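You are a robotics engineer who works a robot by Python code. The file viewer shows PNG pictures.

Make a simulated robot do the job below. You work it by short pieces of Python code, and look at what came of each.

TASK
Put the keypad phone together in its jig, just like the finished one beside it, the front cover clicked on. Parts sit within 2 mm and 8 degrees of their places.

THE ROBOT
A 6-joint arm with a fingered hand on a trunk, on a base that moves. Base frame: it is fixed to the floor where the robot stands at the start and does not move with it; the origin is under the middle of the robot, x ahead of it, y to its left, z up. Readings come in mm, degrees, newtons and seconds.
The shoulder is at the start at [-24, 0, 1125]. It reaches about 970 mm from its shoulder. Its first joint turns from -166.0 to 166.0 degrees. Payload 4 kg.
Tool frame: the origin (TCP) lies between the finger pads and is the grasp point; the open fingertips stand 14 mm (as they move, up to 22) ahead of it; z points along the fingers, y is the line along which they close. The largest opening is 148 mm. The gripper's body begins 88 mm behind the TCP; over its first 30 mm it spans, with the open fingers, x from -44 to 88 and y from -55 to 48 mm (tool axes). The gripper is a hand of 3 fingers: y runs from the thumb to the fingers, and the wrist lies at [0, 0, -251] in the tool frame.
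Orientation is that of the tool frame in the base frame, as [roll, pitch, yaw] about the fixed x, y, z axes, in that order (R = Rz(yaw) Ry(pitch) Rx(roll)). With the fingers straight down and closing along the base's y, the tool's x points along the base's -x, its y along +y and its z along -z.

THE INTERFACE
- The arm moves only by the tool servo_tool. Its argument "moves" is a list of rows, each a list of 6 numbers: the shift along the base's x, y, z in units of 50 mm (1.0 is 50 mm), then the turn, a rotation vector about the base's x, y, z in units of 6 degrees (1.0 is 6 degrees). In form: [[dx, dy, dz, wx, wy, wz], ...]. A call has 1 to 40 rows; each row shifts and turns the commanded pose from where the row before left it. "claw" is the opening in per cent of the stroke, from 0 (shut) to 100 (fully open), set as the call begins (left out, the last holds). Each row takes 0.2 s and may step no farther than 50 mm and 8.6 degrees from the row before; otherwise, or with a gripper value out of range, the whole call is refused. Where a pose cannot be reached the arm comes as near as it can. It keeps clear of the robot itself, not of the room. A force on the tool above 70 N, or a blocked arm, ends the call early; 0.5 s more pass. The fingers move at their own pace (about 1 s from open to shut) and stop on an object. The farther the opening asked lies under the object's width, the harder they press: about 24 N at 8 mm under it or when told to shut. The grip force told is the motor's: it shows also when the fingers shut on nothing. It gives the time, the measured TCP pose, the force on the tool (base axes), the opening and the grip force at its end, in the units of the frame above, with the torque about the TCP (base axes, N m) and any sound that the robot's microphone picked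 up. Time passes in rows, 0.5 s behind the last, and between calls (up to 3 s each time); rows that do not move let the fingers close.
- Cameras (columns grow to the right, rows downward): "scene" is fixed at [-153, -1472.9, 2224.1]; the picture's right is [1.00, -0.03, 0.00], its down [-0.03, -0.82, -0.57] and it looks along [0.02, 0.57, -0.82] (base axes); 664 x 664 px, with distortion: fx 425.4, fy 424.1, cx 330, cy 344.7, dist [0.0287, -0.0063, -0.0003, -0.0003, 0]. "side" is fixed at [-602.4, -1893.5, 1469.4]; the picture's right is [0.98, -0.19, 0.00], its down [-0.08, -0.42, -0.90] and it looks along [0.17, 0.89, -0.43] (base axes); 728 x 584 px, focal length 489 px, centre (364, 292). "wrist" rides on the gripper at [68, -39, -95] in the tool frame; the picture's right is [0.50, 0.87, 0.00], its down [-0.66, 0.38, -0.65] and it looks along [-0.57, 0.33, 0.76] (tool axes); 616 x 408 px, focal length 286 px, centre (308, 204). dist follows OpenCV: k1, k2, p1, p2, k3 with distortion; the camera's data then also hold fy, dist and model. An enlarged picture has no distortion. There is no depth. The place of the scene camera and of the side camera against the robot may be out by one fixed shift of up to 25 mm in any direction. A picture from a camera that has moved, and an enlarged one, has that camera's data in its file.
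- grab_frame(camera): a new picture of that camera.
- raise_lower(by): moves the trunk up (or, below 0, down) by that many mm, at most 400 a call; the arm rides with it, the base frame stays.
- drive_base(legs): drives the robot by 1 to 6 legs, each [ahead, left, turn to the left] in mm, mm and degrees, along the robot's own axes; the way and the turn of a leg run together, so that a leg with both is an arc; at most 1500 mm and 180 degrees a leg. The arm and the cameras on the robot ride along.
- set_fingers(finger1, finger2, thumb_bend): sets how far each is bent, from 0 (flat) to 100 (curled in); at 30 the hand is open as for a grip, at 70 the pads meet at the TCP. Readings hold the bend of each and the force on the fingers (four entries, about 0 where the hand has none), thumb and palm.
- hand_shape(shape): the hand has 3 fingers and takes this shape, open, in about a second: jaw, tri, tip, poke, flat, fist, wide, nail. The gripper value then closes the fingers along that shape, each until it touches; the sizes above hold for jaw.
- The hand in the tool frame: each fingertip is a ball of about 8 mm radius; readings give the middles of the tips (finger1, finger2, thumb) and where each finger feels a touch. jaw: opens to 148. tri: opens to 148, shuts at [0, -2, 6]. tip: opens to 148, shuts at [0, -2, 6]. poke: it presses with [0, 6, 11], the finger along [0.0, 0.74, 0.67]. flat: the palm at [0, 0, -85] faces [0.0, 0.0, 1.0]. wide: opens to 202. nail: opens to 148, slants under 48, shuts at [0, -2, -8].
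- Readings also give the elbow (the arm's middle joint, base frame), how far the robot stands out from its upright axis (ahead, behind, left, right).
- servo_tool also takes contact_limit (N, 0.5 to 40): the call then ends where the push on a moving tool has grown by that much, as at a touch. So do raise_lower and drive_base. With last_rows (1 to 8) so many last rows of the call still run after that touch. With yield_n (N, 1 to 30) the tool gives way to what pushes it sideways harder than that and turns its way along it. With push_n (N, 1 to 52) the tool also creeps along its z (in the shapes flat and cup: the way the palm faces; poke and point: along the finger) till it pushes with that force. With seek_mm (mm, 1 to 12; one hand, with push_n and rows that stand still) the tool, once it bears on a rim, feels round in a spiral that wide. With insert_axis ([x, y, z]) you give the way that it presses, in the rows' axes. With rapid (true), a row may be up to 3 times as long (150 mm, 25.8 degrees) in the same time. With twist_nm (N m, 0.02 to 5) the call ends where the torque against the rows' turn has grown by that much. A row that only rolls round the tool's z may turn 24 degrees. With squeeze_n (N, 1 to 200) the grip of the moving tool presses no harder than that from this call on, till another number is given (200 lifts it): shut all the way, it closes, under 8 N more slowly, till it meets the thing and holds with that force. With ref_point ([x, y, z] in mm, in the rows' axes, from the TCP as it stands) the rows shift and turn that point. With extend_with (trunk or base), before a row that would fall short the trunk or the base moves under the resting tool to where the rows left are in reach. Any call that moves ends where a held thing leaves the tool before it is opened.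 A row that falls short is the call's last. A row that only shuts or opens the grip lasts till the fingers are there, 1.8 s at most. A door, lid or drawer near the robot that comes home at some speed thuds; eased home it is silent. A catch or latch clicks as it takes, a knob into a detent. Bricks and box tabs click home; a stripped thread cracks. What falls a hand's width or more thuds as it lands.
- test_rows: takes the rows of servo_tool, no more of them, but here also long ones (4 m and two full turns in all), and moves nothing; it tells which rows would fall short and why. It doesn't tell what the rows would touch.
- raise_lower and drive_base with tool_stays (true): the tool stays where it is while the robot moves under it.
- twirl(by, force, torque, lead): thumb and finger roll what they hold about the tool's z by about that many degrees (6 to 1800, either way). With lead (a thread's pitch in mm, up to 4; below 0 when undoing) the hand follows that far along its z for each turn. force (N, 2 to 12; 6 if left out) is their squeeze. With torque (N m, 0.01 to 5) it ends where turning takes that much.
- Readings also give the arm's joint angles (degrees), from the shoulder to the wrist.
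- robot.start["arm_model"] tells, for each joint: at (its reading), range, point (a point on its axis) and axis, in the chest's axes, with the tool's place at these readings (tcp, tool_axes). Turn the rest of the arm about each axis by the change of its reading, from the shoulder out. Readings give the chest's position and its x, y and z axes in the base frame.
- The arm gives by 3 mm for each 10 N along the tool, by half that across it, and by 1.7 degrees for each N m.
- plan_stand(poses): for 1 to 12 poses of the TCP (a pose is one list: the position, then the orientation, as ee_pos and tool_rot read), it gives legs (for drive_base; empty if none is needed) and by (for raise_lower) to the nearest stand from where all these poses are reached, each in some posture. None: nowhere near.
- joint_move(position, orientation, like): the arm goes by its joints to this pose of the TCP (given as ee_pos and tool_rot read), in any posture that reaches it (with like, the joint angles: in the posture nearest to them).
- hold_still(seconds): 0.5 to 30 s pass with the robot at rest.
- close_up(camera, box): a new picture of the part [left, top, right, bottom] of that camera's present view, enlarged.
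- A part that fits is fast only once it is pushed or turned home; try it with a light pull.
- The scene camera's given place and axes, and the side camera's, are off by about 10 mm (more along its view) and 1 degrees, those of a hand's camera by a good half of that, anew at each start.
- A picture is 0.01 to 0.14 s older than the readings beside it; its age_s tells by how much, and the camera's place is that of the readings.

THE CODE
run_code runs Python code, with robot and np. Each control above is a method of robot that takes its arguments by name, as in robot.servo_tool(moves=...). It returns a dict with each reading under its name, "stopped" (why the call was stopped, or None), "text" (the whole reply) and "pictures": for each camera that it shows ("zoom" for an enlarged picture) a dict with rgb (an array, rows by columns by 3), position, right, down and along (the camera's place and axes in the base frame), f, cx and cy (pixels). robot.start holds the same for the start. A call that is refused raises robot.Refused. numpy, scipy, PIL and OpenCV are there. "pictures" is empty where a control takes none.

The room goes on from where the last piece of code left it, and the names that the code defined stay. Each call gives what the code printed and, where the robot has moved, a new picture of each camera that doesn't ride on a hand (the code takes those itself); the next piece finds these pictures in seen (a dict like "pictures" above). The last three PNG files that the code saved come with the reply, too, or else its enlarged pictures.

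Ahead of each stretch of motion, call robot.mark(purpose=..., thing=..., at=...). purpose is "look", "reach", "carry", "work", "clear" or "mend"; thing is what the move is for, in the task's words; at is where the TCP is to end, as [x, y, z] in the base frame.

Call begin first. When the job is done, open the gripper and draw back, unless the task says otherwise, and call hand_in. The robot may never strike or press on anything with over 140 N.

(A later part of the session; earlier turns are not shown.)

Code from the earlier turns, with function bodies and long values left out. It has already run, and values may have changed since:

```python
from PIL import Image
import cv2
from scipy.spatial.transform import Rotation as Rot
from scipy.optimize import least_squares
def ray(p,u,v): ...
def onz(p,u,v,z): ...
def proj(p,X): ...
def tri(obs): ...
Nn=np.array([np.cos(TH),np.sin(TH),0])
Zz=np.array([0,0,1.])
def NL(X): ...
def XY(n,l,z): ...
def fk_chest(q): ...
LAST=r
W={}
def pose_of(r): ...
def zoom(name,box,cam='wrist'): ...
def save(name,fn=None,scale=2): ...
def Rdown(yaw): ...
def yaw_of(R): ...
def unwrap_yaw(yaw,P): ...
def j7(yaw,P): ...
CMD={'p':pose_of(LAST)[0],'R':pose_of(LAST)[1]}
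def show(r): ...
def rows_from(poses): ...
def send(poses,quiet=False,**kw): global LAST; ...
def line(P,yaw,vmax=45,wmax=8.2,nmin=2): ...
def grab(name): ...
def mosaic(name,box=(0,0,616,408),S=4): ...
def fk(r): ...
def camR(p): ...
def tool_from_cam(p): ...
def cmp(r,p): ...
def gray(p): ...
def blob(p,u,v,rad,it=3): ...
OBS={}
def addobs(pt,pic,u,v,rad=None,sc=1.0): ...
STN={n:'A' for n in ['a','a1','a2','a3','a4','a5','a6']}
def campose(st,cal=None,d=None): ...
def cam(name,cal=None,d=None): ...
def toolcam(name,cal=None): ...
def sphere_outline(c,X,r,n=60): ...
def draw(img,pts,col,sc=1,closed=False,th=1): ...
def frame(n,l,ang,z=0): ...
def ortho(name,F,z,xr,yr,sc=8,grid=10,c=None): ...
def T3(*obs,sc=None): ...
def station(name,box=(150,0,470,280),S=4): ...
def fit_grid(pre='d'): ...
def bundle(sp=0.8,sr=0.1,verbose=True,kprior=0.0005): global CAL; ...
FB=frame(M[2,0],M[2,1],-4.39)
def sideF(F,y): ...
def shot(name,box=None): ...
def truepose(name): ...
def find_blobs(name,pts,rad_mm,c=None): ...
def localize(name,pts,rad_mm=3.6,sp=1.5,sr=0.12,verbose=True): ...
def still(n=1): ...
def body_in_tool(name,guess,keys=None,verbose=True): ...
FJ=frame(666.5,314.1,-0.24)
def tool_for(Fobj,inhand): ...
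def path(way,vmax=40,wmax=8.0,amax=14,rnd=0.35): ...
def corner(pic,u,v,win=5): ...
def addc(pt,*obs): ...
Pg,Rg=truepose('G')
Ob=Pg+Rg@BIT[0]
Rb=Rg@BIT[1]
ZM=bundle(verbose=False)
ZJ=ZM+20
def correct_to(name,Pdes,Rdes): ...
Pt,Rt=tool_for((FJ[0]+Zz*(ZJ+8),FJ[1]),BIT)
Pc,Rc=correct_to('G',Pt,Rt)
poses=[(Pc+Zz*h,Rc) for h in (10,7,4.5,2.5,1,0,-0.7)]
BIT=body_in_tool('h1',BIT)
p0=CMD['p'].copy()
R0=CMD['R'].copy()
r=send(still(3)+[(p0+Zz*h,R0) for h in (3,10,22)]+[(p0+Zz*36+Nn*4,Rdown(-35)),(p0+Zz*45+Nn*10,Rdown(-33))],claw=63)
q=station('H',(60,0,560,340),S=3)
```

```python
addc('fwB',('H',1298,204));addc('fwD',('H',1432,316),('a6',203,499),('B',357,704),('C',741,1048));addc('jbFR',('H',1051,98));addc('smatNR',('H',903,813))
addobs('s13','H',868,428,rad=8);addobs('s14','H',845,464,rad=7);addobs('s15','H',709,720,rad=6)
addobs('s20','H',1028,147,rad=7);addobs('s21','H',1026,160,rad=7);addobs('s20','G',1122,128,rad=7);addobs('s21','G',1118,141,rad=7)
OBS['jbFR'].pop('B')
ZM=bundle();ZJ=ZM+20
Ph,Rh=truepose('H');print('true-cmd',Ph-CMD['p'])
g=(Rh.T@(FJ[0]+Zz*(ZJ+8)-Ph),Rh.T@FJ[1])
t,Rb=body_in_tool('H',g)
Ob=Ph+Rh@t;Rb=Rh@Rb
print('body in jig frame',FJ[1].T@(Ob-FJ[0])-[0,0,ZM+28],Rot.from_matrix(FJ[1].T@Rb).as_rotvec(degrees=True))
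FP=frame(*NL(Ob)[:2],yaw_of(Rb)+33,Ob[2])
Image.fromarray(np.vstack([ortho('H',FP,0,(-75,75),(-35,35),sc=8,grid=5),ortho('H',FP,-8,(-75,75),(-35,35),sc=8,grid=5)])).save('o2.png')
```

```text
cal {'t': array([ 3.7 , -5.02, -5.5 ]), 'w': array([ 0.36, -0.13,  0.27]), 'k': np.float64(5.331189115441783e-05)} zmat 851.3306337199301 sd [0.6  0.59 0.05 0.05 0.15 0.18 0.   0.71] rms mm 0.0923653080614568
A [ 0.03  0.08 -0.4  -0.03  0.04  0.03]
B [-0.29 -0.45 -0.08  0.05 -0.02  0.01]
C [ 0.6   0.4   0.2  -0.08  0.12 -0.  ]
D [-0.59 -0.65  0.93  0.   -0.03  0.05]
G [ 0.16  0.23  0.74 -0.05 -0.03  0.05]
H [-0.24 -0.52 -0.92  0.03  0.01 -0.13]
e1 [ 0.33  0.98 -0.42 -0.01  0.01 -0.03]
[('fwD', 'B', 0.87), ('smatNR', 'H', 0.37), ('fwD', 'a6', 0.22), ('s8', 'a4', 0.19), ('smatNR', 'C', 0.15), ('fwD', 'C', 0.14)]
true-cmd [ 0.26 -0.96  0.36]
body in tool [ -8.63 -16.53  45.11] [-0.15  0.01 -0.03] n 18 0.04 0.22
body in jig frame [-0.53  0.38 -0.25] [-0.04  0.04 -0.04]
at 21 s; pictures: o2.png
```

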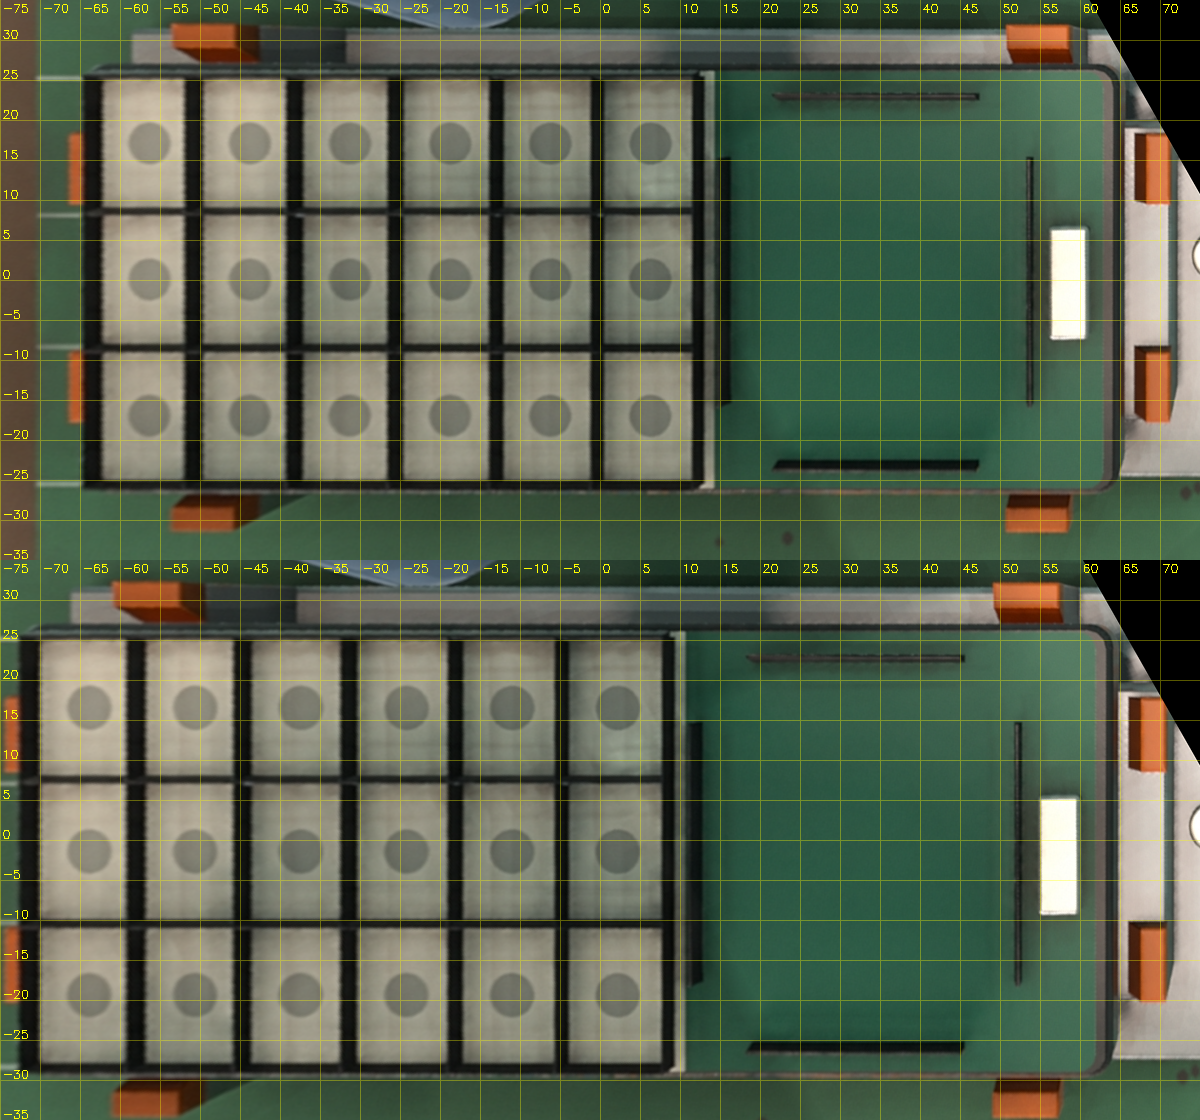

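```python
p=zoom('H2',[315,205,395,258]);STN['H2']='H';save('H2',scale=2)
p=zoom('H3',[340,140,460,240]);STN['H3']='H';save('H3',scale=2)
Image.fromarray(W['C']['rgb'][230:700,1020:1480]).resize((1150,1175),Image.LANCZOS).save('o1.png')
```

```text
at 21 s; pictures: H2.png, H3.png, o1.png
```

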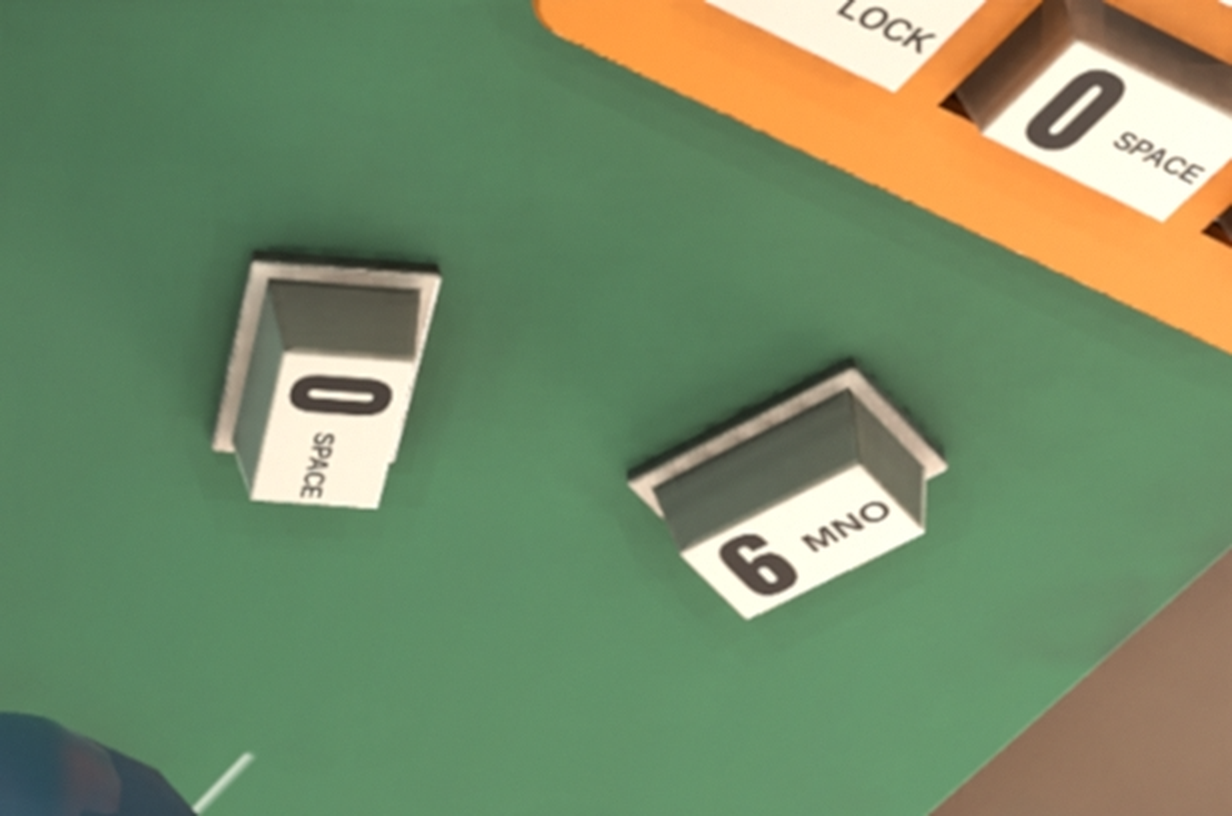

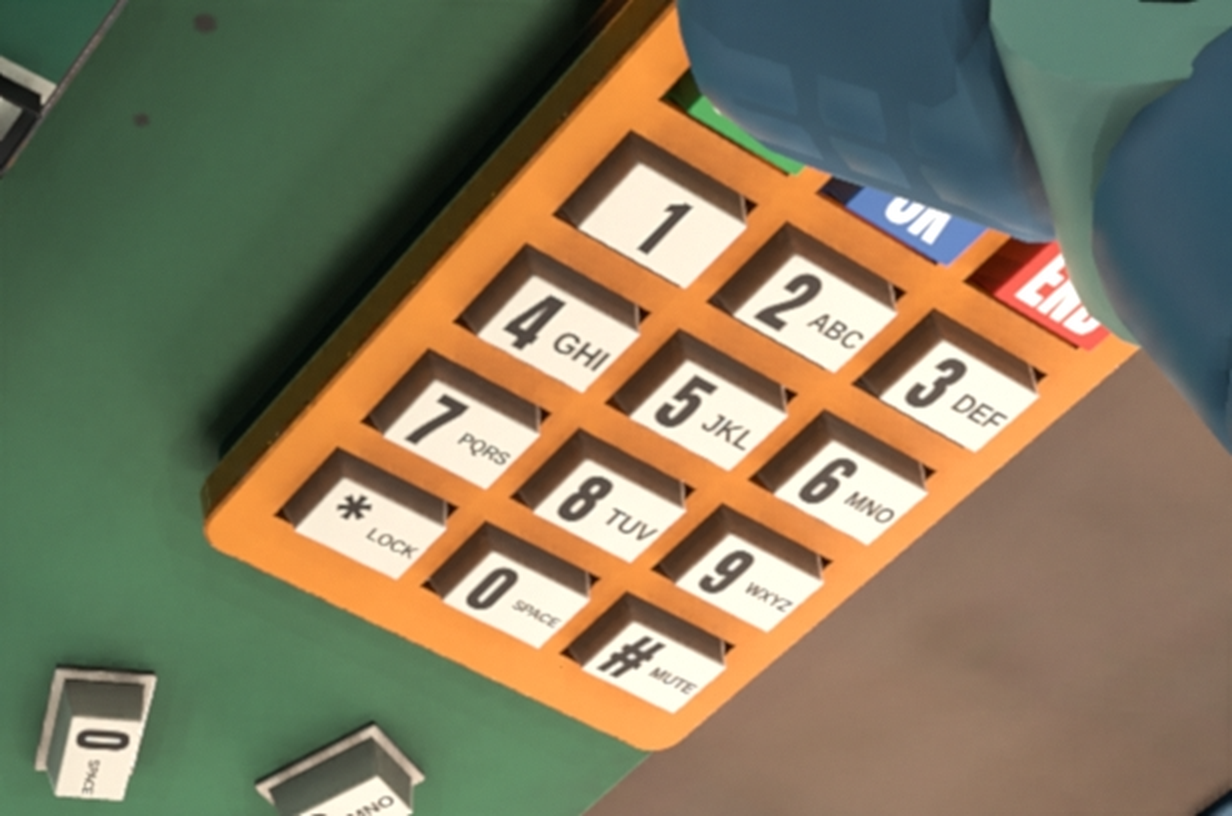

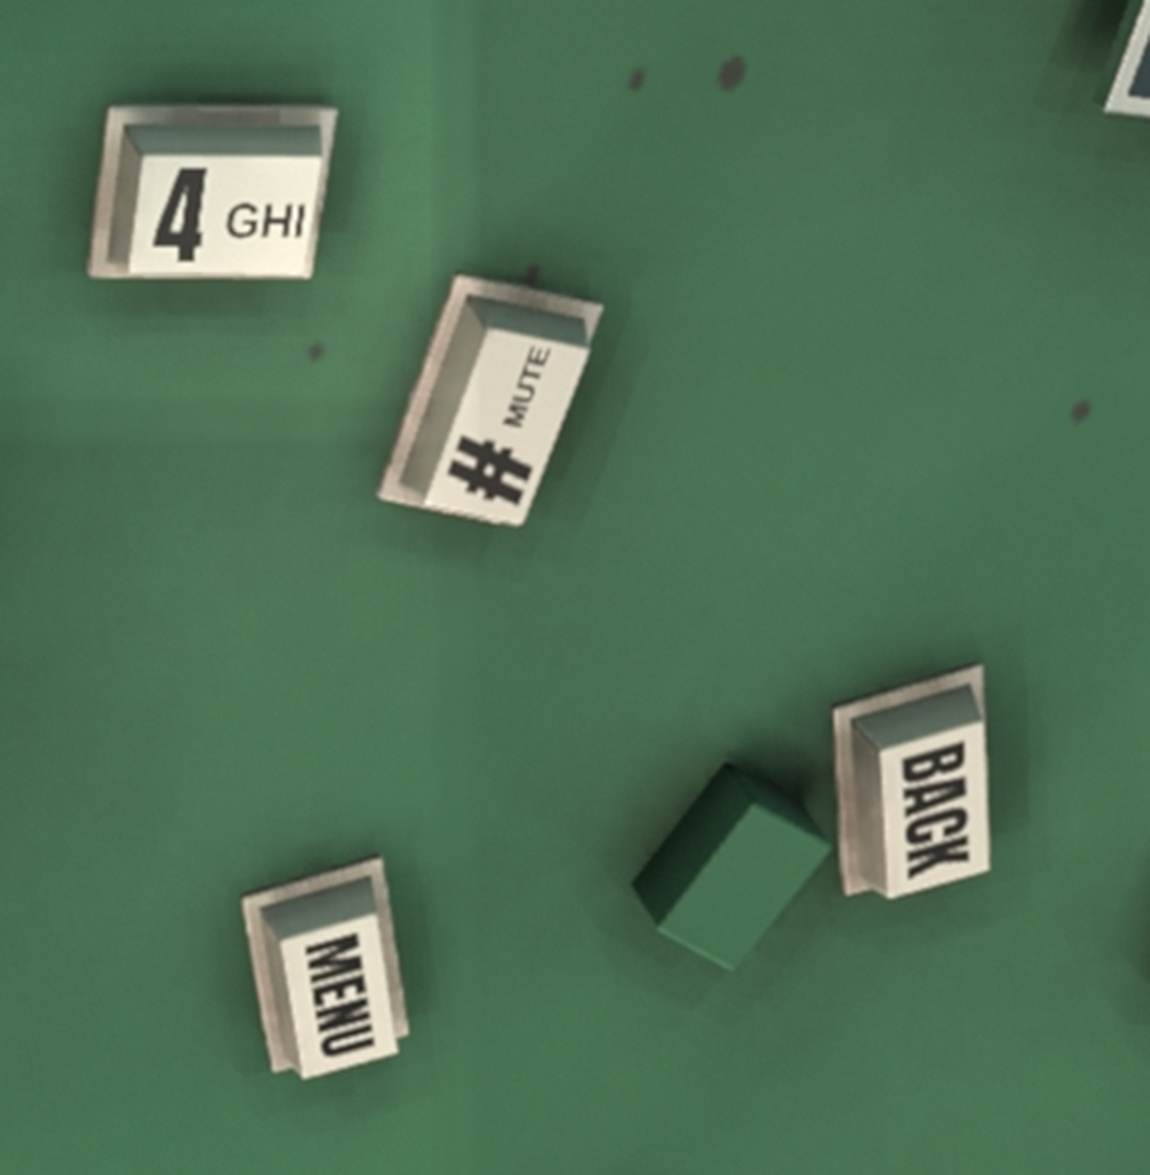

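```python
from scipy.ndimage import map_coordinates
KD=np.array([5.5,7.75,0.7,4.5,6.75,3.7,5.9,6.5]) # flange half x,y, flange height, base half x,y, top half x,y, height
def rect(a,b,z): return np.array([[a,b,z],[-a,b,z],[-a,-b,z],[a,-b,z]],float)
def loop(r): return [(r[i],r[(i+1)%4]) for i in range(4)]
def key_segs(d):
    F0,F1,B,T=rect(d[0],d[1],0),rect(d[0],d[1],d[2]),rect(d[3],d[4],d[2]),rect(d[5],d[6],d[7])
    return np.array(loop(T)+loop(F1)+loop(B)+[(B[i],T[i]) for i in range(4)])
def key_planes(d):
    pl=[]
    for ax,b,t in ((0,d[3],d[5]),(1,d[4],d[6])):
        for s in (1,-1):
            n=np.zeros(3);n[ax]=s*(d[7]-d[2]);n[2]=b-t;n/=np.linalg.norm(n);p=np.zeros(3);p[ax]=s*b;p[2]=d[2];pl.append(np.r_[n,n@p])
    pl+=[np.array([0,0,1,d[7]]),np.array([0,0,-1,0.])]
    return np.array(pl)
def box_planes(a,b,z0,z1): return np.array([[1,0,0,a],[-1,0,0,a],[0,1,0,b],[0,-1,0,b],[0,0,1,z1],[0,0,-1,-z0]],float)
def hidden(X,C,pl,eps=0.03):
    """is the way from points X to the camera C cut by the convex body pl (all in one frame)"""
    D=C-X;num=pl[:,3][None]-eps-X@pl[:,:3].T;den=D@pl[:,:3].T
    with np.errstate(divide='ignore',invalid='ignore'): t=num/den
    lo=np.where(den<0,t,-np.inf).max(1).clip(0,None);hi=np.where(den>0,t,np.inf).min(1).clip(None,1)
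    return lo<hi
def hidden_balls(X,C,balls):
    h=np.zeros(len(X),bool);D=C-X;L=np.linalg.norm(D,axis=1);D=D/L[:,None]
    for c,r in balls:
        t=((c-X)*D).sum(1).clip(0,None);h|=np.linalg.norm(X+D*t[:,None]-c,axis=1)<r
    return h
def smooth(p):
    if '_s' not in p: p['_s']=[cv2.GaussianBlur(p['rgb'][...,k].astype(np.float32),(0,0),0.9) for k in range(3)]
    return p['_s']
def search(name,uv,nrm,rng,minc=3.0):
    ch=smooth(W[name]);st=0.5;m=int(np.ceil(rng/st))+2;s=np.arange(-m,m+1)*st
    tg=np.c_[-nrm[:,1],nrm[:,0]];prof=0
    for a in (-1.5,0,1.5):
        q=uv[:,None,:]+s[None,:,None]*nrm[:,None,:]+a*tg[:,None,:]-0.5
        prof=prof+np.stack([map_coordinates(c,[q[...,1],q[...,0]],order=1,mode='nearest') for c in ch],-1)/3
    g=np.linalg.norm(prof[:,2:]-prof[:,:-2],axis=2)/(2*st);sg=s[1:-1]
    pk=(g[:,1:-1]>=g[:,2:])&(g[:,1:-1]>=g[:,:-2])
    sc=np.sqrt(g[:,1:-1])*np.exp(-0.5*(sg[1:-1]/(0.7*rng))**2)*pk
    i=sc.argmax(1)+1;k=np.arange(len(uv));a,b,c=g[k,i-1],g[k,i],g[k,i+1]
    off=sg[i]+st*0.5*(a-c)/np.minimum(a-2*b+c,-1e-6)
    h,w=ch[0].shape
    ok=(b>minc)&(sc.max(1)>0)&(uv[:,0]>3)&(uv[:,1]>3)&(uv[:,0]<w-3)&(uv[:,1]<h-3)
    return off,ok,b
def fit_edges(model,x0,sig,views,ranges=(1.5,1.0,0.6,0.4,0.3),step=0.6,mean=None,sn=0.08):
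    """model(x)->(O,R,segs,solids); views: [(name,cam,balls)]; sig: prior widths"""
    x=np.array(x0,float);mean=np.array(x0 if mean is None else mean,float);sig=np.array(sig,float)
    for rg in ranges:
        O,R,segs,sol=model(x);data=[]
        ln=np.linalg.norm(segs[:,1]-segs[:,0],axis=1)
        si=np.concatenate([np.full(max(2,int(l/step)),i) for i,l in enumerate(ln)])
        tt=np.concatenate([np.linspace(min(.3,0.6/l),1-min(.3,0.6/l),max(2,int(l/step))) for l in ln])
        for name,c,balls in views:
            Xl=segs[si,0]*(1-tt[:,None])+segs[si,1]*tt[:,None];X=O+Xl@R.T;Cl=R.T@(c['position']-O)
            vis=np.ones(len(X),bool)
            for pl in sol: vis&=~hidden(Xl,Cl,pl)
            if balls: vis&=~hidden_balls(X,c['position'],balls)
            uv=proj(c,X);t2=proj(c,X+0.01*(segs[si,1]-segs[si,0])@R.T)-uv;t2/=np.linalg.norm(t2,axis=1)[:,None]+1e-12
            nr=np.c_[t2[:,1],-t2[:,0]];ppm=c['f']/((O-c['position'])@c['along'])
            off,ok,mag=search(name,uv,nr,max(rg*ppm,1.5));m=vis&ok
            data.append((c,si[m],tt[m],uv[m]+nr[m]*off[m,None],nr[m],ppm,np.sqrt(np.minimum(mag[m]/12,1)),vis.sum()))
        def res(x):
            O,R,segs,_=model(x);out=[]
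            for c,s_,t_,q,nr,ppm,w,_ in data:
                X=O+(segs[s_,0]*(1-t_[:,None])+segs[s_,1]*t_[:,None])@R.T
                out.append(((proj(c,X)-q)*nr).sum(1)/ppm*w/sn)
            e=np.concatenate(out);k=max(rg/4/sn,1.0)
            return np.r_[np.sign(e)*k*np.sqrt(np.log1p((e/k)**2)),(x-mean)/sig]
        s=least_squares(res,x,x_scale=np.minimum(sig,1));x=s.x
    e=np.abs(s.fun[:-len(x)])*sn
    return x,dict(n=len(e),inl=round(float((e<0.12).sum()/max(1,sum(d[-1] for d in data))),2),sd=np.sqrt(np.diag(np.linalg.pinv(s.jac.T@s.jac))))
def Rz(a): return Rot.from_euler('z',a,degrees=True).as_matrix()
def pose6(x): return XY(x[0],x[1],x[2]),Rz(x[3]-33)@Rot.from_rotvec([x[4],x[5],0],degrees=True).as_matrix()
def key_model(x):
    O,R=pose6(x);return O,R,key_segs(KD),[key_planes(KD)]
def overlay(name,c,mdls,crop=None,sc=2,col=(255,0,255)):
    uvs=np.vstack([proj(c,O+segs.reshape(-1,3)@R.T) for O,R,segs,_ in mdls])
    im=W[name]['rgb']
    if crop is not None:
        ctr=(uvs.min(0)+uvs.max(0))/2;h=np.ptp(uvs,axis=0).max()*0.8;k=crop/(2*h);o=ctr-h
        im=cv2.warpAffine(im,np.array([[k,0,-k*o[0]+.5*(k-1)],[0,k,-k*o[1]+.5*(k-1)]]),(crop,crop),flags=cv2.INTER_CUBIC)
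    else: k=sc;o=np.zeros(2);im=cv2.resize(im,None,fx=sc,fy=sc,interpolation=cv2.INTER_CUBIC)
    for O,R,segs,sol in mdls:
        Cl=R.T@(c['position']-O)
        for a,b in segs:
            Xl=a+(b-a)*np.linspace(0,1,max(3,int(np.linalg.norm(b-a)/0.5)))[:,None];v=np.ones(len(Xl),bool)
            for pl in sol: v&=~hidden(Xl,Cl,pl)
            for u in (proj(c,O+Xl[v]@R.T)-o)*k if v.any() else []: cv2.circle(im,(int(u[0]*16-8),int(u[1]*16-8)),14,col,-1,cv2.LINE_AA,4)
    return im
# first guesses: top centre and a point toward the label's right end, in a-pictures (2x pixels)
KG={'6':('a1',(686,358),(646,360)),'0':('a1',(771,513),(805,485)),'OK':('a4',(272,299),(261,272)),'1':('a4',(444,257),(422,232)),'9':('a4',(701,267),(694,235)),'5':('a4',(648,477),(628,503)),
'TORCH':('a4',(830,429),(835,400)),'8':('a4',(726,704),(708,681)),'7':('a4',(970,666),(952,645)),'MENU':('a5',(829,237),(806,221)),'BACK':('a5',(690,368),(668,355)),'#':('a5',(905,371),(914,392)),
'4':('a5',(1028,367),(1004,377)),'CALL':('a5',(1048,530),(1022,532)),'3':('a5',(507,537),(486,552)),'2':('a5',(619,687),(604,702)),'*':('a5',(382,483),(370,464)),'END':('a5',(280,295),(280,272))}
KEY={}
for k,(n,a,b) in KG.items():
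    z0=ZM+(8 if k in('OK','*') else 0)
    A=NL(onz(cam(n),a[0]/2,a[1]/2,z0+KD[7]));B=NL(onz(cam(n),b[0]/2,b[1]/2,z0+KD[7]))
    KEY[k]=np.array([A[0],A[1],z0,np.degrees(np.arctan2(B[1]-A[1],B[0]-A[0]))+90,0,0])
def dim_model(x):
    O,R=pose6(x);return O,R,key_segs(x[6:]),[key_planes(x[6:])]
for k,vs in (('0',['H2','a1','B','C']),('6',['H2','a1','B','C']),('4',['C','a5','B']),('MENU',['C','a5','B']),('#',['C','a5','B'])):
    x,info=fit_edges(dim_model,np.r_[KEY[k],KD],[3,3,.05,10,.01,.01]+[1]*8,[(n,cam(n),None) for n in vs],ranges=(1.5,1,.7,.5,.4,.3,.3))
    print(k,x,info['inl'])
    if k=='0': Image.fromarray(np.hstack([overlay(n,cam(n),[dim_model(x)],crop=380) for n in vs])).save('o1.png')
```

```text
0 [605.8  234.39 851.33 -66.37  -0.     0.     5.24   7.52   1.11   5.23   6.41   3.68   5.84   6.24] 0.89
6 [611.26 206.55 851.33  68.78  -0.     0.     5.27   7.48   1.09   5.27   7.48   3.69   5.9    6.28] 0.94
4 [736.94 447.59 851.33  97.44   0.    -0.     5.25   7.53   0.71   5.26   7.53   3.67   6.01   6.28] 0.94
MENU [760.53 395.7  851.33  25.18   0.     0.     5.3    7.53   0.96   5.29   7.52   3.63   5.93   6.2 ] 0.87
# [759.4  437.11 851.33 176.95  -0.    -0.     5.2    7.49   0.81   5.18   7.49   3.62   5.93   6.25] 0.87
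at 21 s; pictures: o1.png
```

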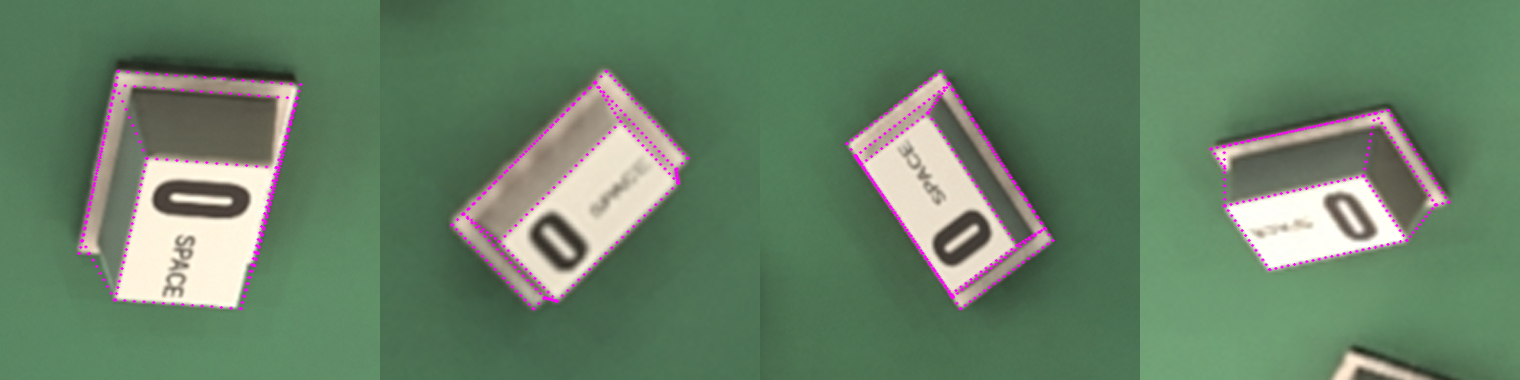

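```python
KD=np.array([5.25,7.5,0.9,4.25,6.5,3.65,5.9,6.25])
out=[]
for k,vs in (('0',['H2','a1','B','C']),('6',['H2','a1','B','C']),('4',['C','a5','B']),('MENU',['C','a5','B']),('#',['C','a5','B'])):
    x,info=fit_edges(key_model,KEY[k],[3,3,.05,10,.01,.01],[(n,cam(n),None) for n in vs])
    x,info=fit_edges(dim_model,np.r_[x,KD],[3,3,.05,10,.01,.01]+[.3]*8,[(n,cam(n),None) for n in vs],ranges=(.4,.3,.3))
    print(k,x,info['inl']);out.append(x[6:])
KD=np.median(out,0);print(KD)
def inview(n,X,m=15):
    uv=proj(cam(n),X)[0];h,w=W[n]['rgb'].shape[:2];return m<uv[0]<w-m and m<uv[1]<h-m
def tipballs(n):
    P,R=truepose(n);return [(P+R@t,13) for t in W[n]['tips']]
ims=[]
for k in KEY:
    if k=='END': continue
    vs=[n for n in ['a1','a4','a5','B','C','H2'] if inview(n,XY(*KEY[k][:3]))]
    if k in('3','*'): vs=[n for n in vs if n!='C']
    x,info=fit_edges(key_model,KEY[k],[3,3,.6,10,.01,.01],[(n,cam(n),None) for n in vs]);KEY[k]=x
    print(k,x-[0,0,ZM,0,0,0],info['inl'],vs);ims.append(overlay('B',cam('B'),[key_model(x)],crop=200))
ims.append(ims[0]*0)
Image.fromarray(np.vstack([np.hstack(ims[i*6:i*6+6]) for i in range(3)])).save('o1.png')
F0=frame(0,0,0)
Image.fromarray(np.hstack([ortho(n,F0,ZM+8,(765,905),(185,425),sc=5,grid=10) for n in ['B','C']])).save('o2.png')
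```

```text
0 [605.81 234.41 851.44 -66.32  -0.     0.     5.26   7.52   1.08   4.21   6.5    3.69   5.83   6.14] 0.92
6 [611.23 206.53 851.47  68.73  -0.     0.     5.3    7.49   0.99   4.26   6.37   3.71   5.9    6.13] 0.95
4 [736.87 447.62 851.35  97.21   0.    -0.01   5.29   7.52   0.97   4.15   6.36   3.64   5.9    6.21] 0.88
MENU [760.47 395.76 851.36  25.17   0.    -0.     5.32   7.53   1.09   4.15   6.39   3.64   5.87   6.24] 0.91
# [759.41 437.14 851.37 176.67  -0.     0.     5.29   7.55   1.03   4.14   6.45   3.62   5.91   6.21] 0.87
[5.29 7.52 1.03 4.15 6.39 3.64 5.9  6.21]
6 [611.24 206.57   0.07  68.7    0.     0.  ] 0.93 ['a1', 'B', 'C', 'H2']
0 [605.79 234.4    0.07 -66.36  -0.     0.  ] 0.92 ['a1', 'B', 'C', 'H2']
OK [865.93 208.24   8.05  -9.09   0.    -0.  ] 0.72 ['a4', 'B', 'C']
1 [838.3  218.4    0.07   9.15  -0.    -0.  ] 0.95 ['a4', 'B', 'C']
9 [800.99 240.42   0.08 -13.43   0.    -0.  ] 0.87 ['a4', 'B', 'C']
5 [830.08 273.27   0.06 115.42  -0.     0.  ] 0.87 ['a4', 'B', 'C']
TORCH [795.82 279.43   0.05 -36.06   0.    -0.  ] 0.83 ['a4', 'B', 'C']
8 [841.45 324.98   0.05   4.48   0.    -0.  ] 0.88 ['a4', 'a5', 'B', 'C']
7 [796.3  338.29   0.04  10.57   0.    -0.  ] 0.87 ['a4', 'a5', 'B', 'C']
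MENU [760.48 395.75   0.06  25.2    0.    -0.  ] 0.92 ['a5', 'B', 'C']
BACK [799.07 415.44   0.08  25.05   0.    -0.  ] 0.86 ['a5', 'B', 'C']
# [759.42 437.15   0.02 176.66  -0.    -0.  ] 0.88 ['a5', 'B', 'C']
4 [736.86 447.62  -0.01  97.24   0.    -0.  ] 0.87 ['a5', 'B', 'C']
CALL [748.09 496.01  -0.35  74.77  -0.     0.  ] 0.72 ['a5', 'B']
3 [854.   443.05  -0.05 110.75  -0.    -0.  ] 0.79 ['a5', 'B']
2 [852.23 500.29  -0.04 124.33  -0.    -0.  ] 0.72 ['a5', 'B', 'C']
* [866.86 408.33   7.87  -1.37   0.    -0.  ] 0.66 ['a5', 'B']
at 21 s; pictures: o1.png, o2.png
```

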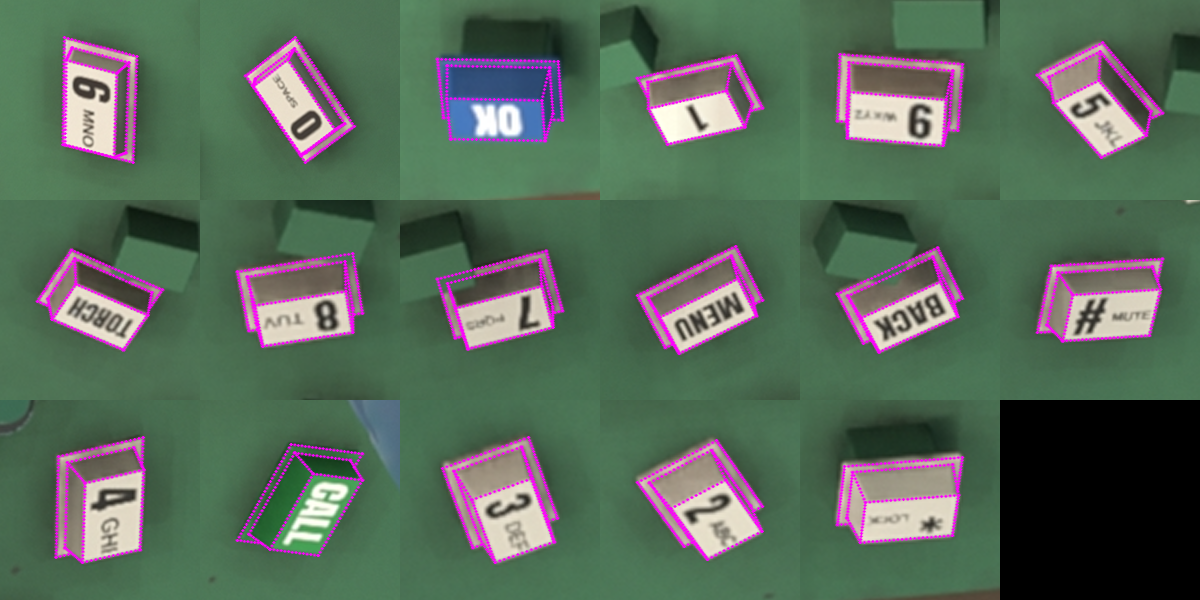

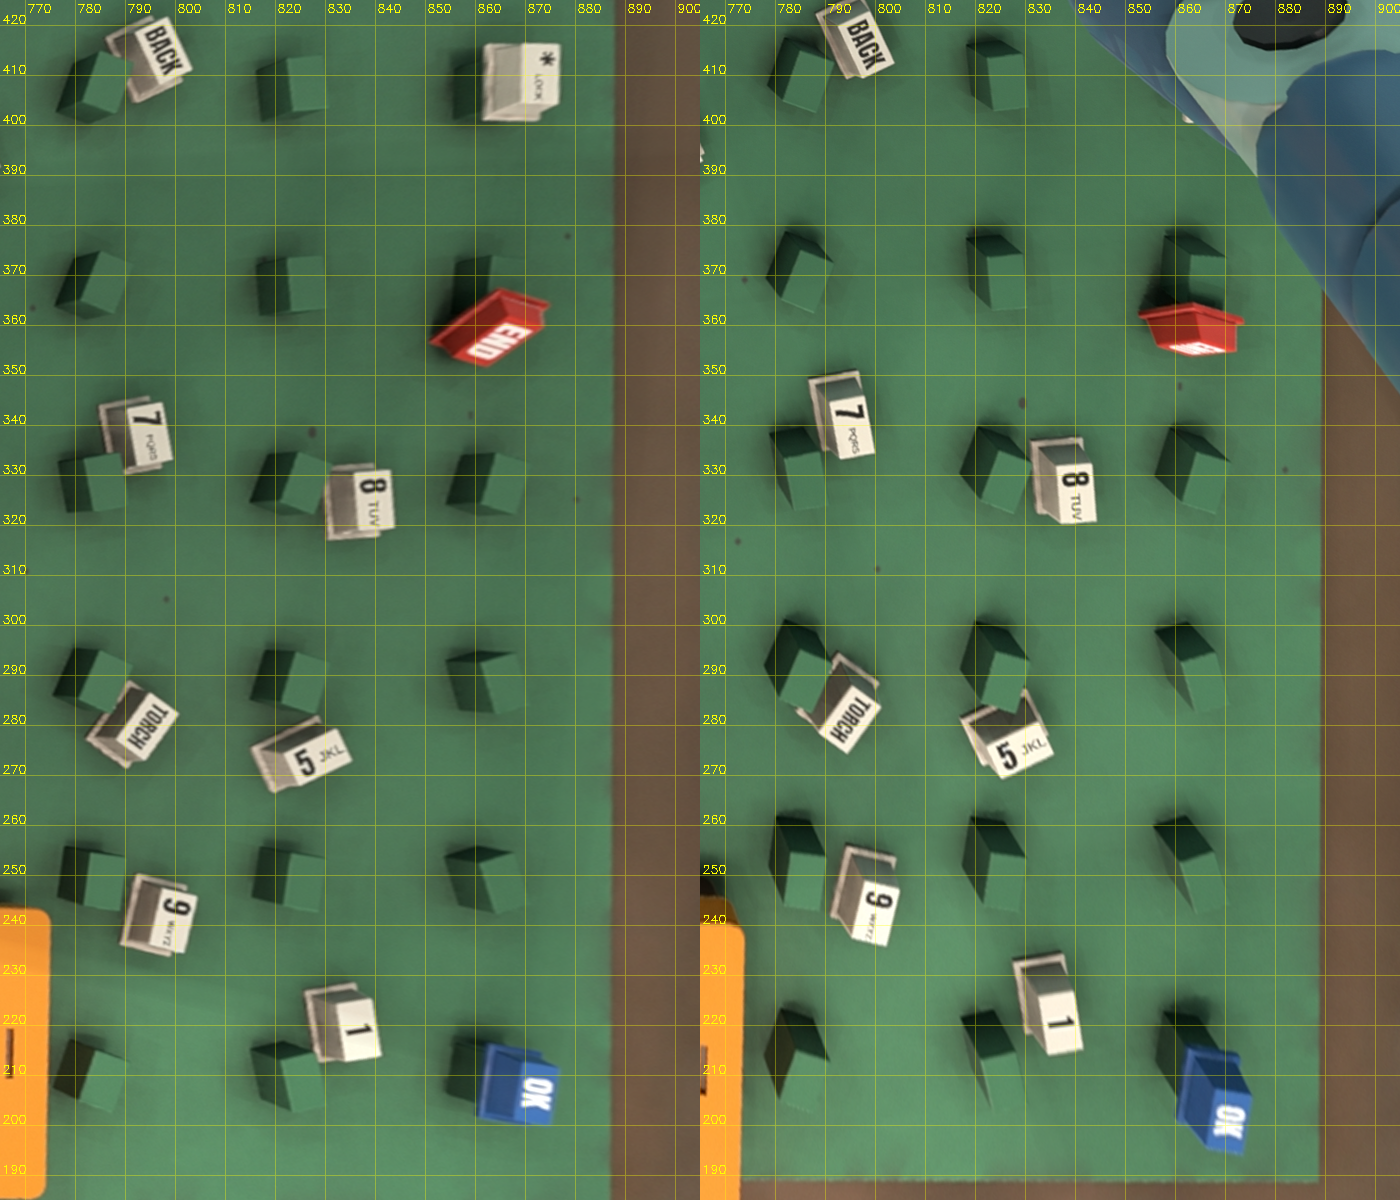

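```python
SD=np.array([3.3,5.5,8.0])
def stand_model(x):
    O,R=pose6([x[0],x[1],ZM,x[2],0,0]);T=rect(SD[0],SD[1],SD[2]);B=rect(SD[0],SD[1],0)
    return O,R,np.array(loop(T)+[(B[i],T[i]) for i in range(4)]),[box_planes(SD[0],SD[1],0,SD[2])]
syaw=[[-20,-25,5,-24,-3,-20],[3,3,-24,-17,-10,18],[-1,-8,-20,20,20,-9]]
ST={}
for a in range(3):
    for b in range(6):
        x0=np.array([786.4+40*a-0.15*b,409.2-40*b-0.3*a,syaw[a][b]])
        if a==2 and b in(0,5): ST[a,b]=x0;continue
        vs=[n for n in ['a4','a5','B','C'] if inview(n,XY(x0[0],x0[1],ZM))]
        x,info=fit_edges(stand_model,x0,[1,1,10],[(n,cam(n),None) for n in vs],ranges=(1,.7,.5,.4));ST[a,b]=x;print(a,b,x,info['inl'])
Image.fromarray(overlay('C',cam('C'),[stand_model(x) for x in ST.values()],crop=1200)).save('o1.png')
# END from hand-picked corners
sA=2;obsE=[('a5',(258/2,268/2),0),('a5',(307/2,261/2),1)]
Image.fromarray(np.hstack([cv2.resize(W[n]['rgb'][int(v)-h:int(v)+h,int(u)-h:int(u)+h],(480,480),interpolation=cv2.INTER_CUBIC) for n,u,v,h in (('a5',142,150,30),('B',1085,1105,48),('C',1590,840,60))])).save('o2.png')
```

```text
0 0 [786.74 408.58 -23.8 ] 0.46
0 1 [786.63 368.57 -21.5 ] 0.56
0 2 [786.58 328.49   6.54] 0.55
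0 3 [786.33 288.59 -25.6 ] 0.46
0 4 [785.69 248.76  -7.94] 0.49
0 5 [785.9  208.61 -22.44] 0.49
1 0 [826.38 408.42   4.54] 0.48
1 1 [826.11 368.4    4.93] 0.46
1 2 [826.51 328.43 -22.57] 0.48
1 3 [825.86 288.55 -15.76] 0.5
1 4 [825.66 248.41  -9.79] 0.49
1 5 [825.94 208.44  15.53] 0.53
2 1 [866.48 368.38  -1.14] 0.44
2 2 [866.03 328.33 -17.53] 0.52
2 3 [865.99 288.18  17.06] 0.45
2 4 [865.78 248.19  18.05] 0.46
at 21 s; pictures: o1.png, o2.png
```

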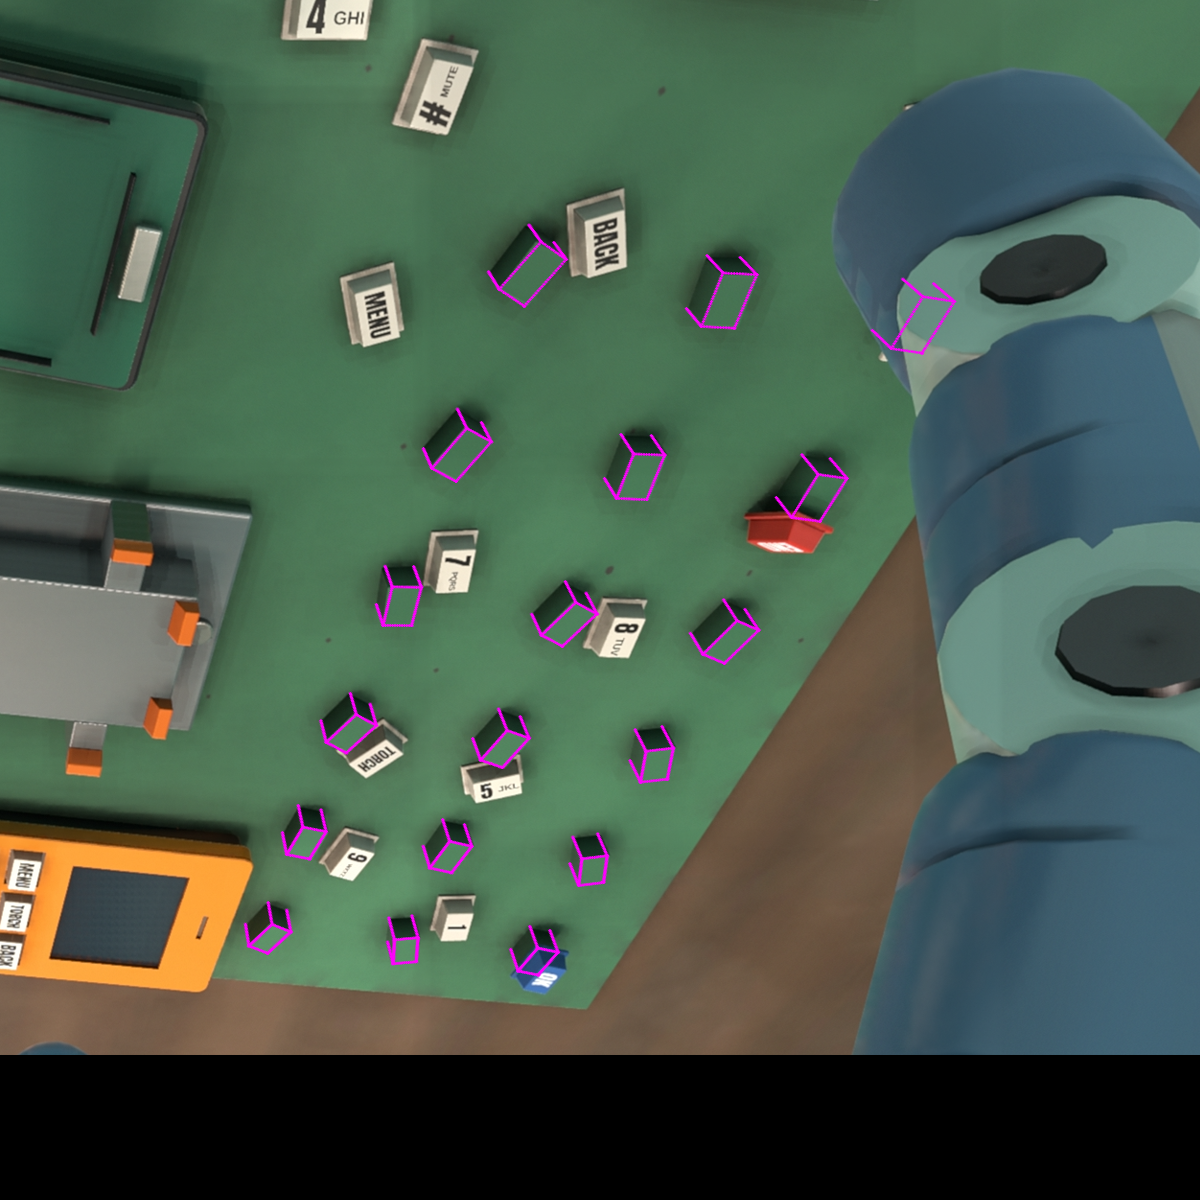

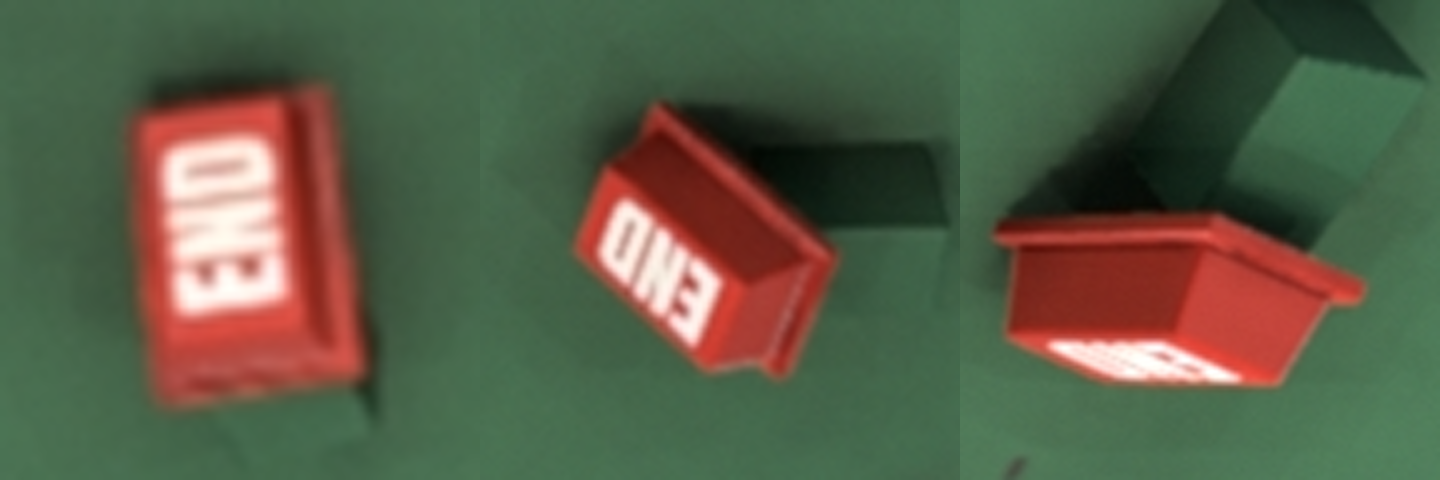

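```python
DD=np.array([18.,22.,2.])
def disp_model(x):
    O,R=pose6(x);d=x[6:8] if len(x)>6 else DD
    return O,R,np.array(loop(rect(d[0],d[1],0))),[]
xd=np.array([806.8,485.5,ZM+10,1.5,0,0,18,22])
vs=['a5','B','C']
xd,info=fit_edges(disp_model,xd,[3,3,1,5,.01,.01,1,1],[(n,cam(n),None) for n in vs],ranges=(2,1.5,1,.7,.5,.4))
print(xd-[0,0,ZM,0,0,0,0,0],info)
Image.fromarray(np.hstack([overlay(n,cam(n),[disp_model(xd)],crop=520) for n in vs])).save('o1.png')
zoom('x1',[618,212,648,232],'side');save('x1',scale=1.3)
Image.fromarray(np.hstack([ortho(n,FP,0,(8,68),(-30,30),sc=12,grid=5) for n in ['H']]+[ortho('C',(FB[0]+25*FB[1][:,0]+Zz*(ZM+16.05),FB[1]),0,(8,68),(-30,30),sc=12,grid=5)])).save('o2.png')
```

```text
[806.37 484.71  10.47   1.65   0.    -0.    18.03  21.41] {'n': 702, 'inl': 0.77, 'sd': array([0.01, 0.01, 0.01, 0.02, 0.01, 0.01, 0.01, 0.01])}
at 21 s; pictures: o1.png, x1.png, o2.png
```

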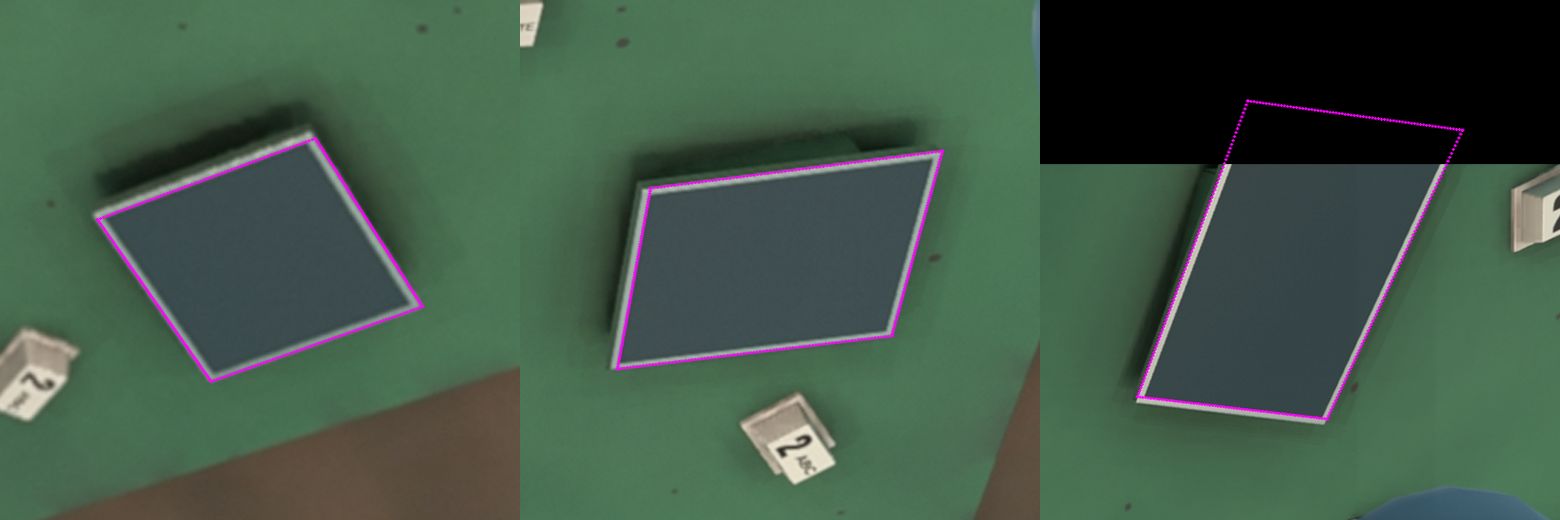

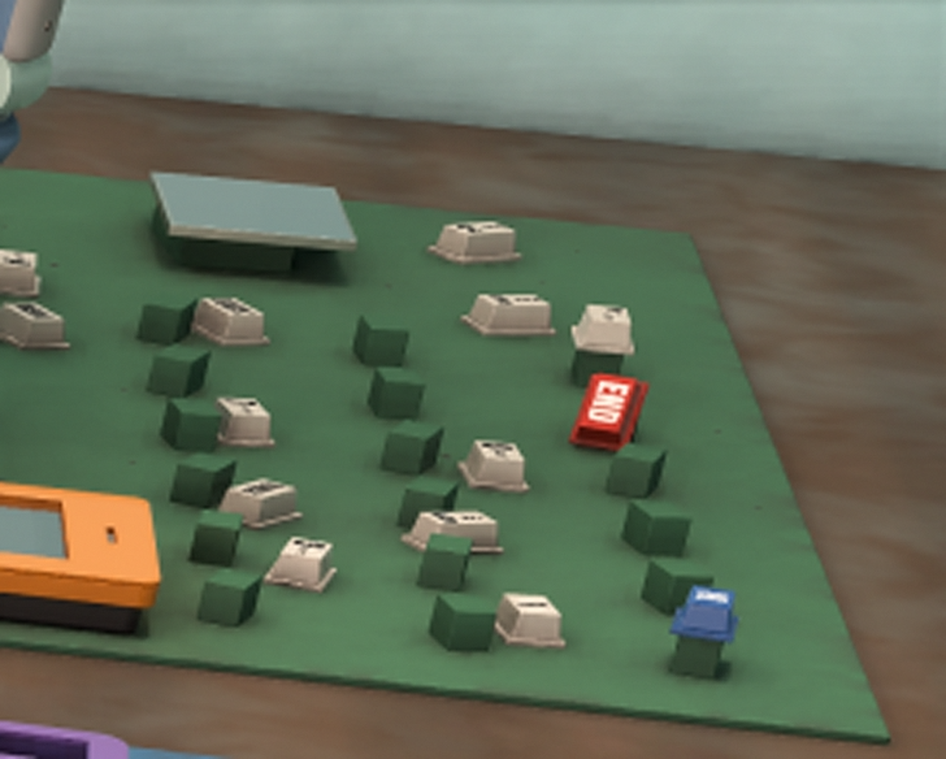

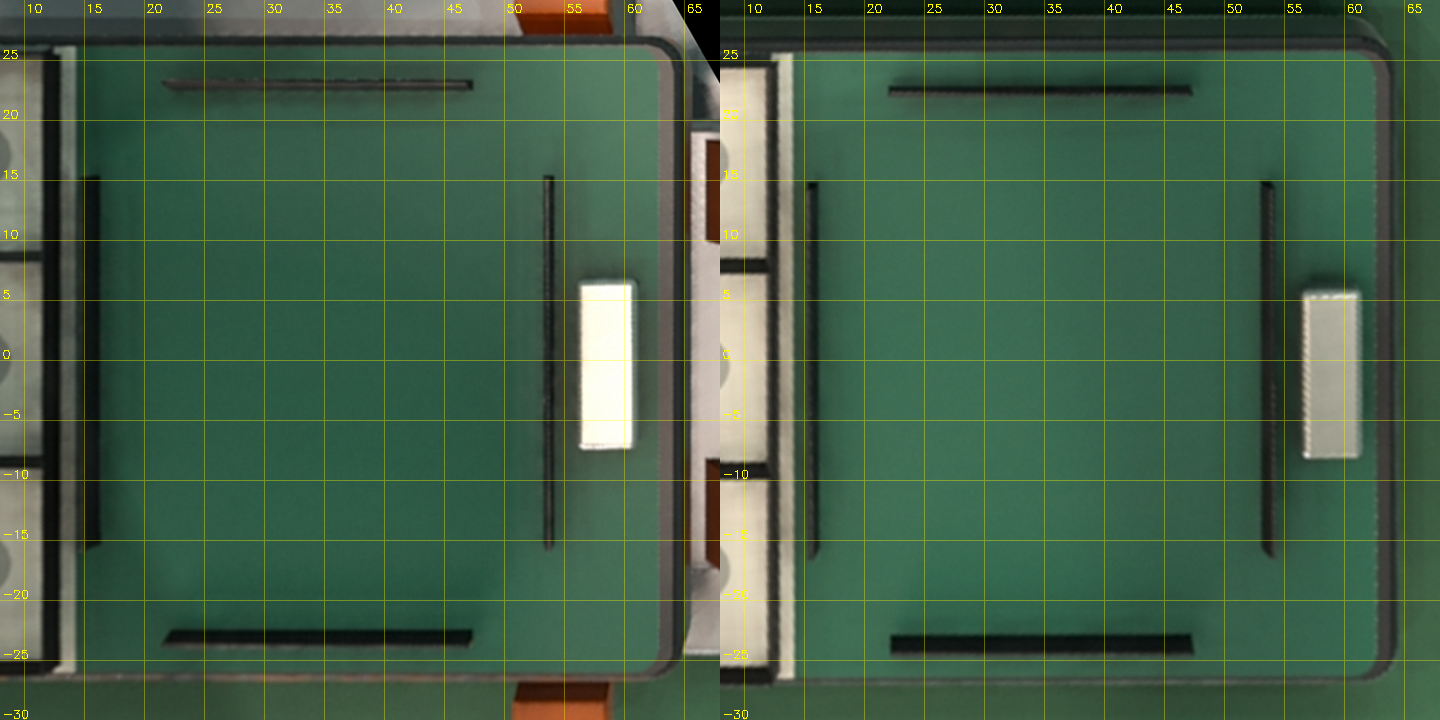

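```python
def disp_model(x):
    O,R=pose6(x)
    return O,R,np.array(loop(rect(18,22,0))+loop(rect(17,21,0))),[]
xd=np.array([806.4,484.3,ZM+10.4,1.65,0,0])
xd,info=fit_edges(disp_model,xd,[3,3,1,5,.01,.01],[(n,cam(n),None) for n in vs],ranges=(.5,.4,.3));print(xd,info['inl'])
O,R=pose6(xd);Pg=O+Zz*8;Rg=Rdown(xd[3]-33)
robot.mark(purpose='reach',thing='display',at=Pg.tolist())
r=send(path([(Pg+Zz*45,Rg),(Pg+Zz*18,Rg)]),claw=37)
print(r['fingertips'])
q=station('I',(100,60,520,340),S=3);cmp(LAST,q);save('I',scale=1)
```

```text
[806.53 484.27 861.55   1.66  -0.01   0.  ] 0.67
t 23.1 stop None pos [940.5, -34.3, 887.7] NL [807.45 483.47 887.7 ] rot [-179.8, 0.2, -31.4] F [-0.3, 1.6, -0.1] M [0.03, -0.04, 0.0] gap 53.5 gf 0.1 ff [0.1, 0.0, 0.0, 0.1, 0.0, 0.1]
   err [ 0.33 -1.17  0.15] [ 0.27  0.07 -0.07] rows 9
[[29.8, 18.1, 5.6], [-30.6, 18.2, 5.9], [-0.2, -34.5, 5.6]]
   read [940.5 -34.3 887.7] [ 0.27  0.07 -0.07]
   fk [939.96 -34.62 887.66] [0.21 0.08 0.02]
   cam [940.92 -33.37 887.14] [ 0.19 -0.04 -0.12]
   cmd [940.17 -33.13 887.55] [0. 0. 0.]
at 23 s; pictures: scene, side, I.png
```

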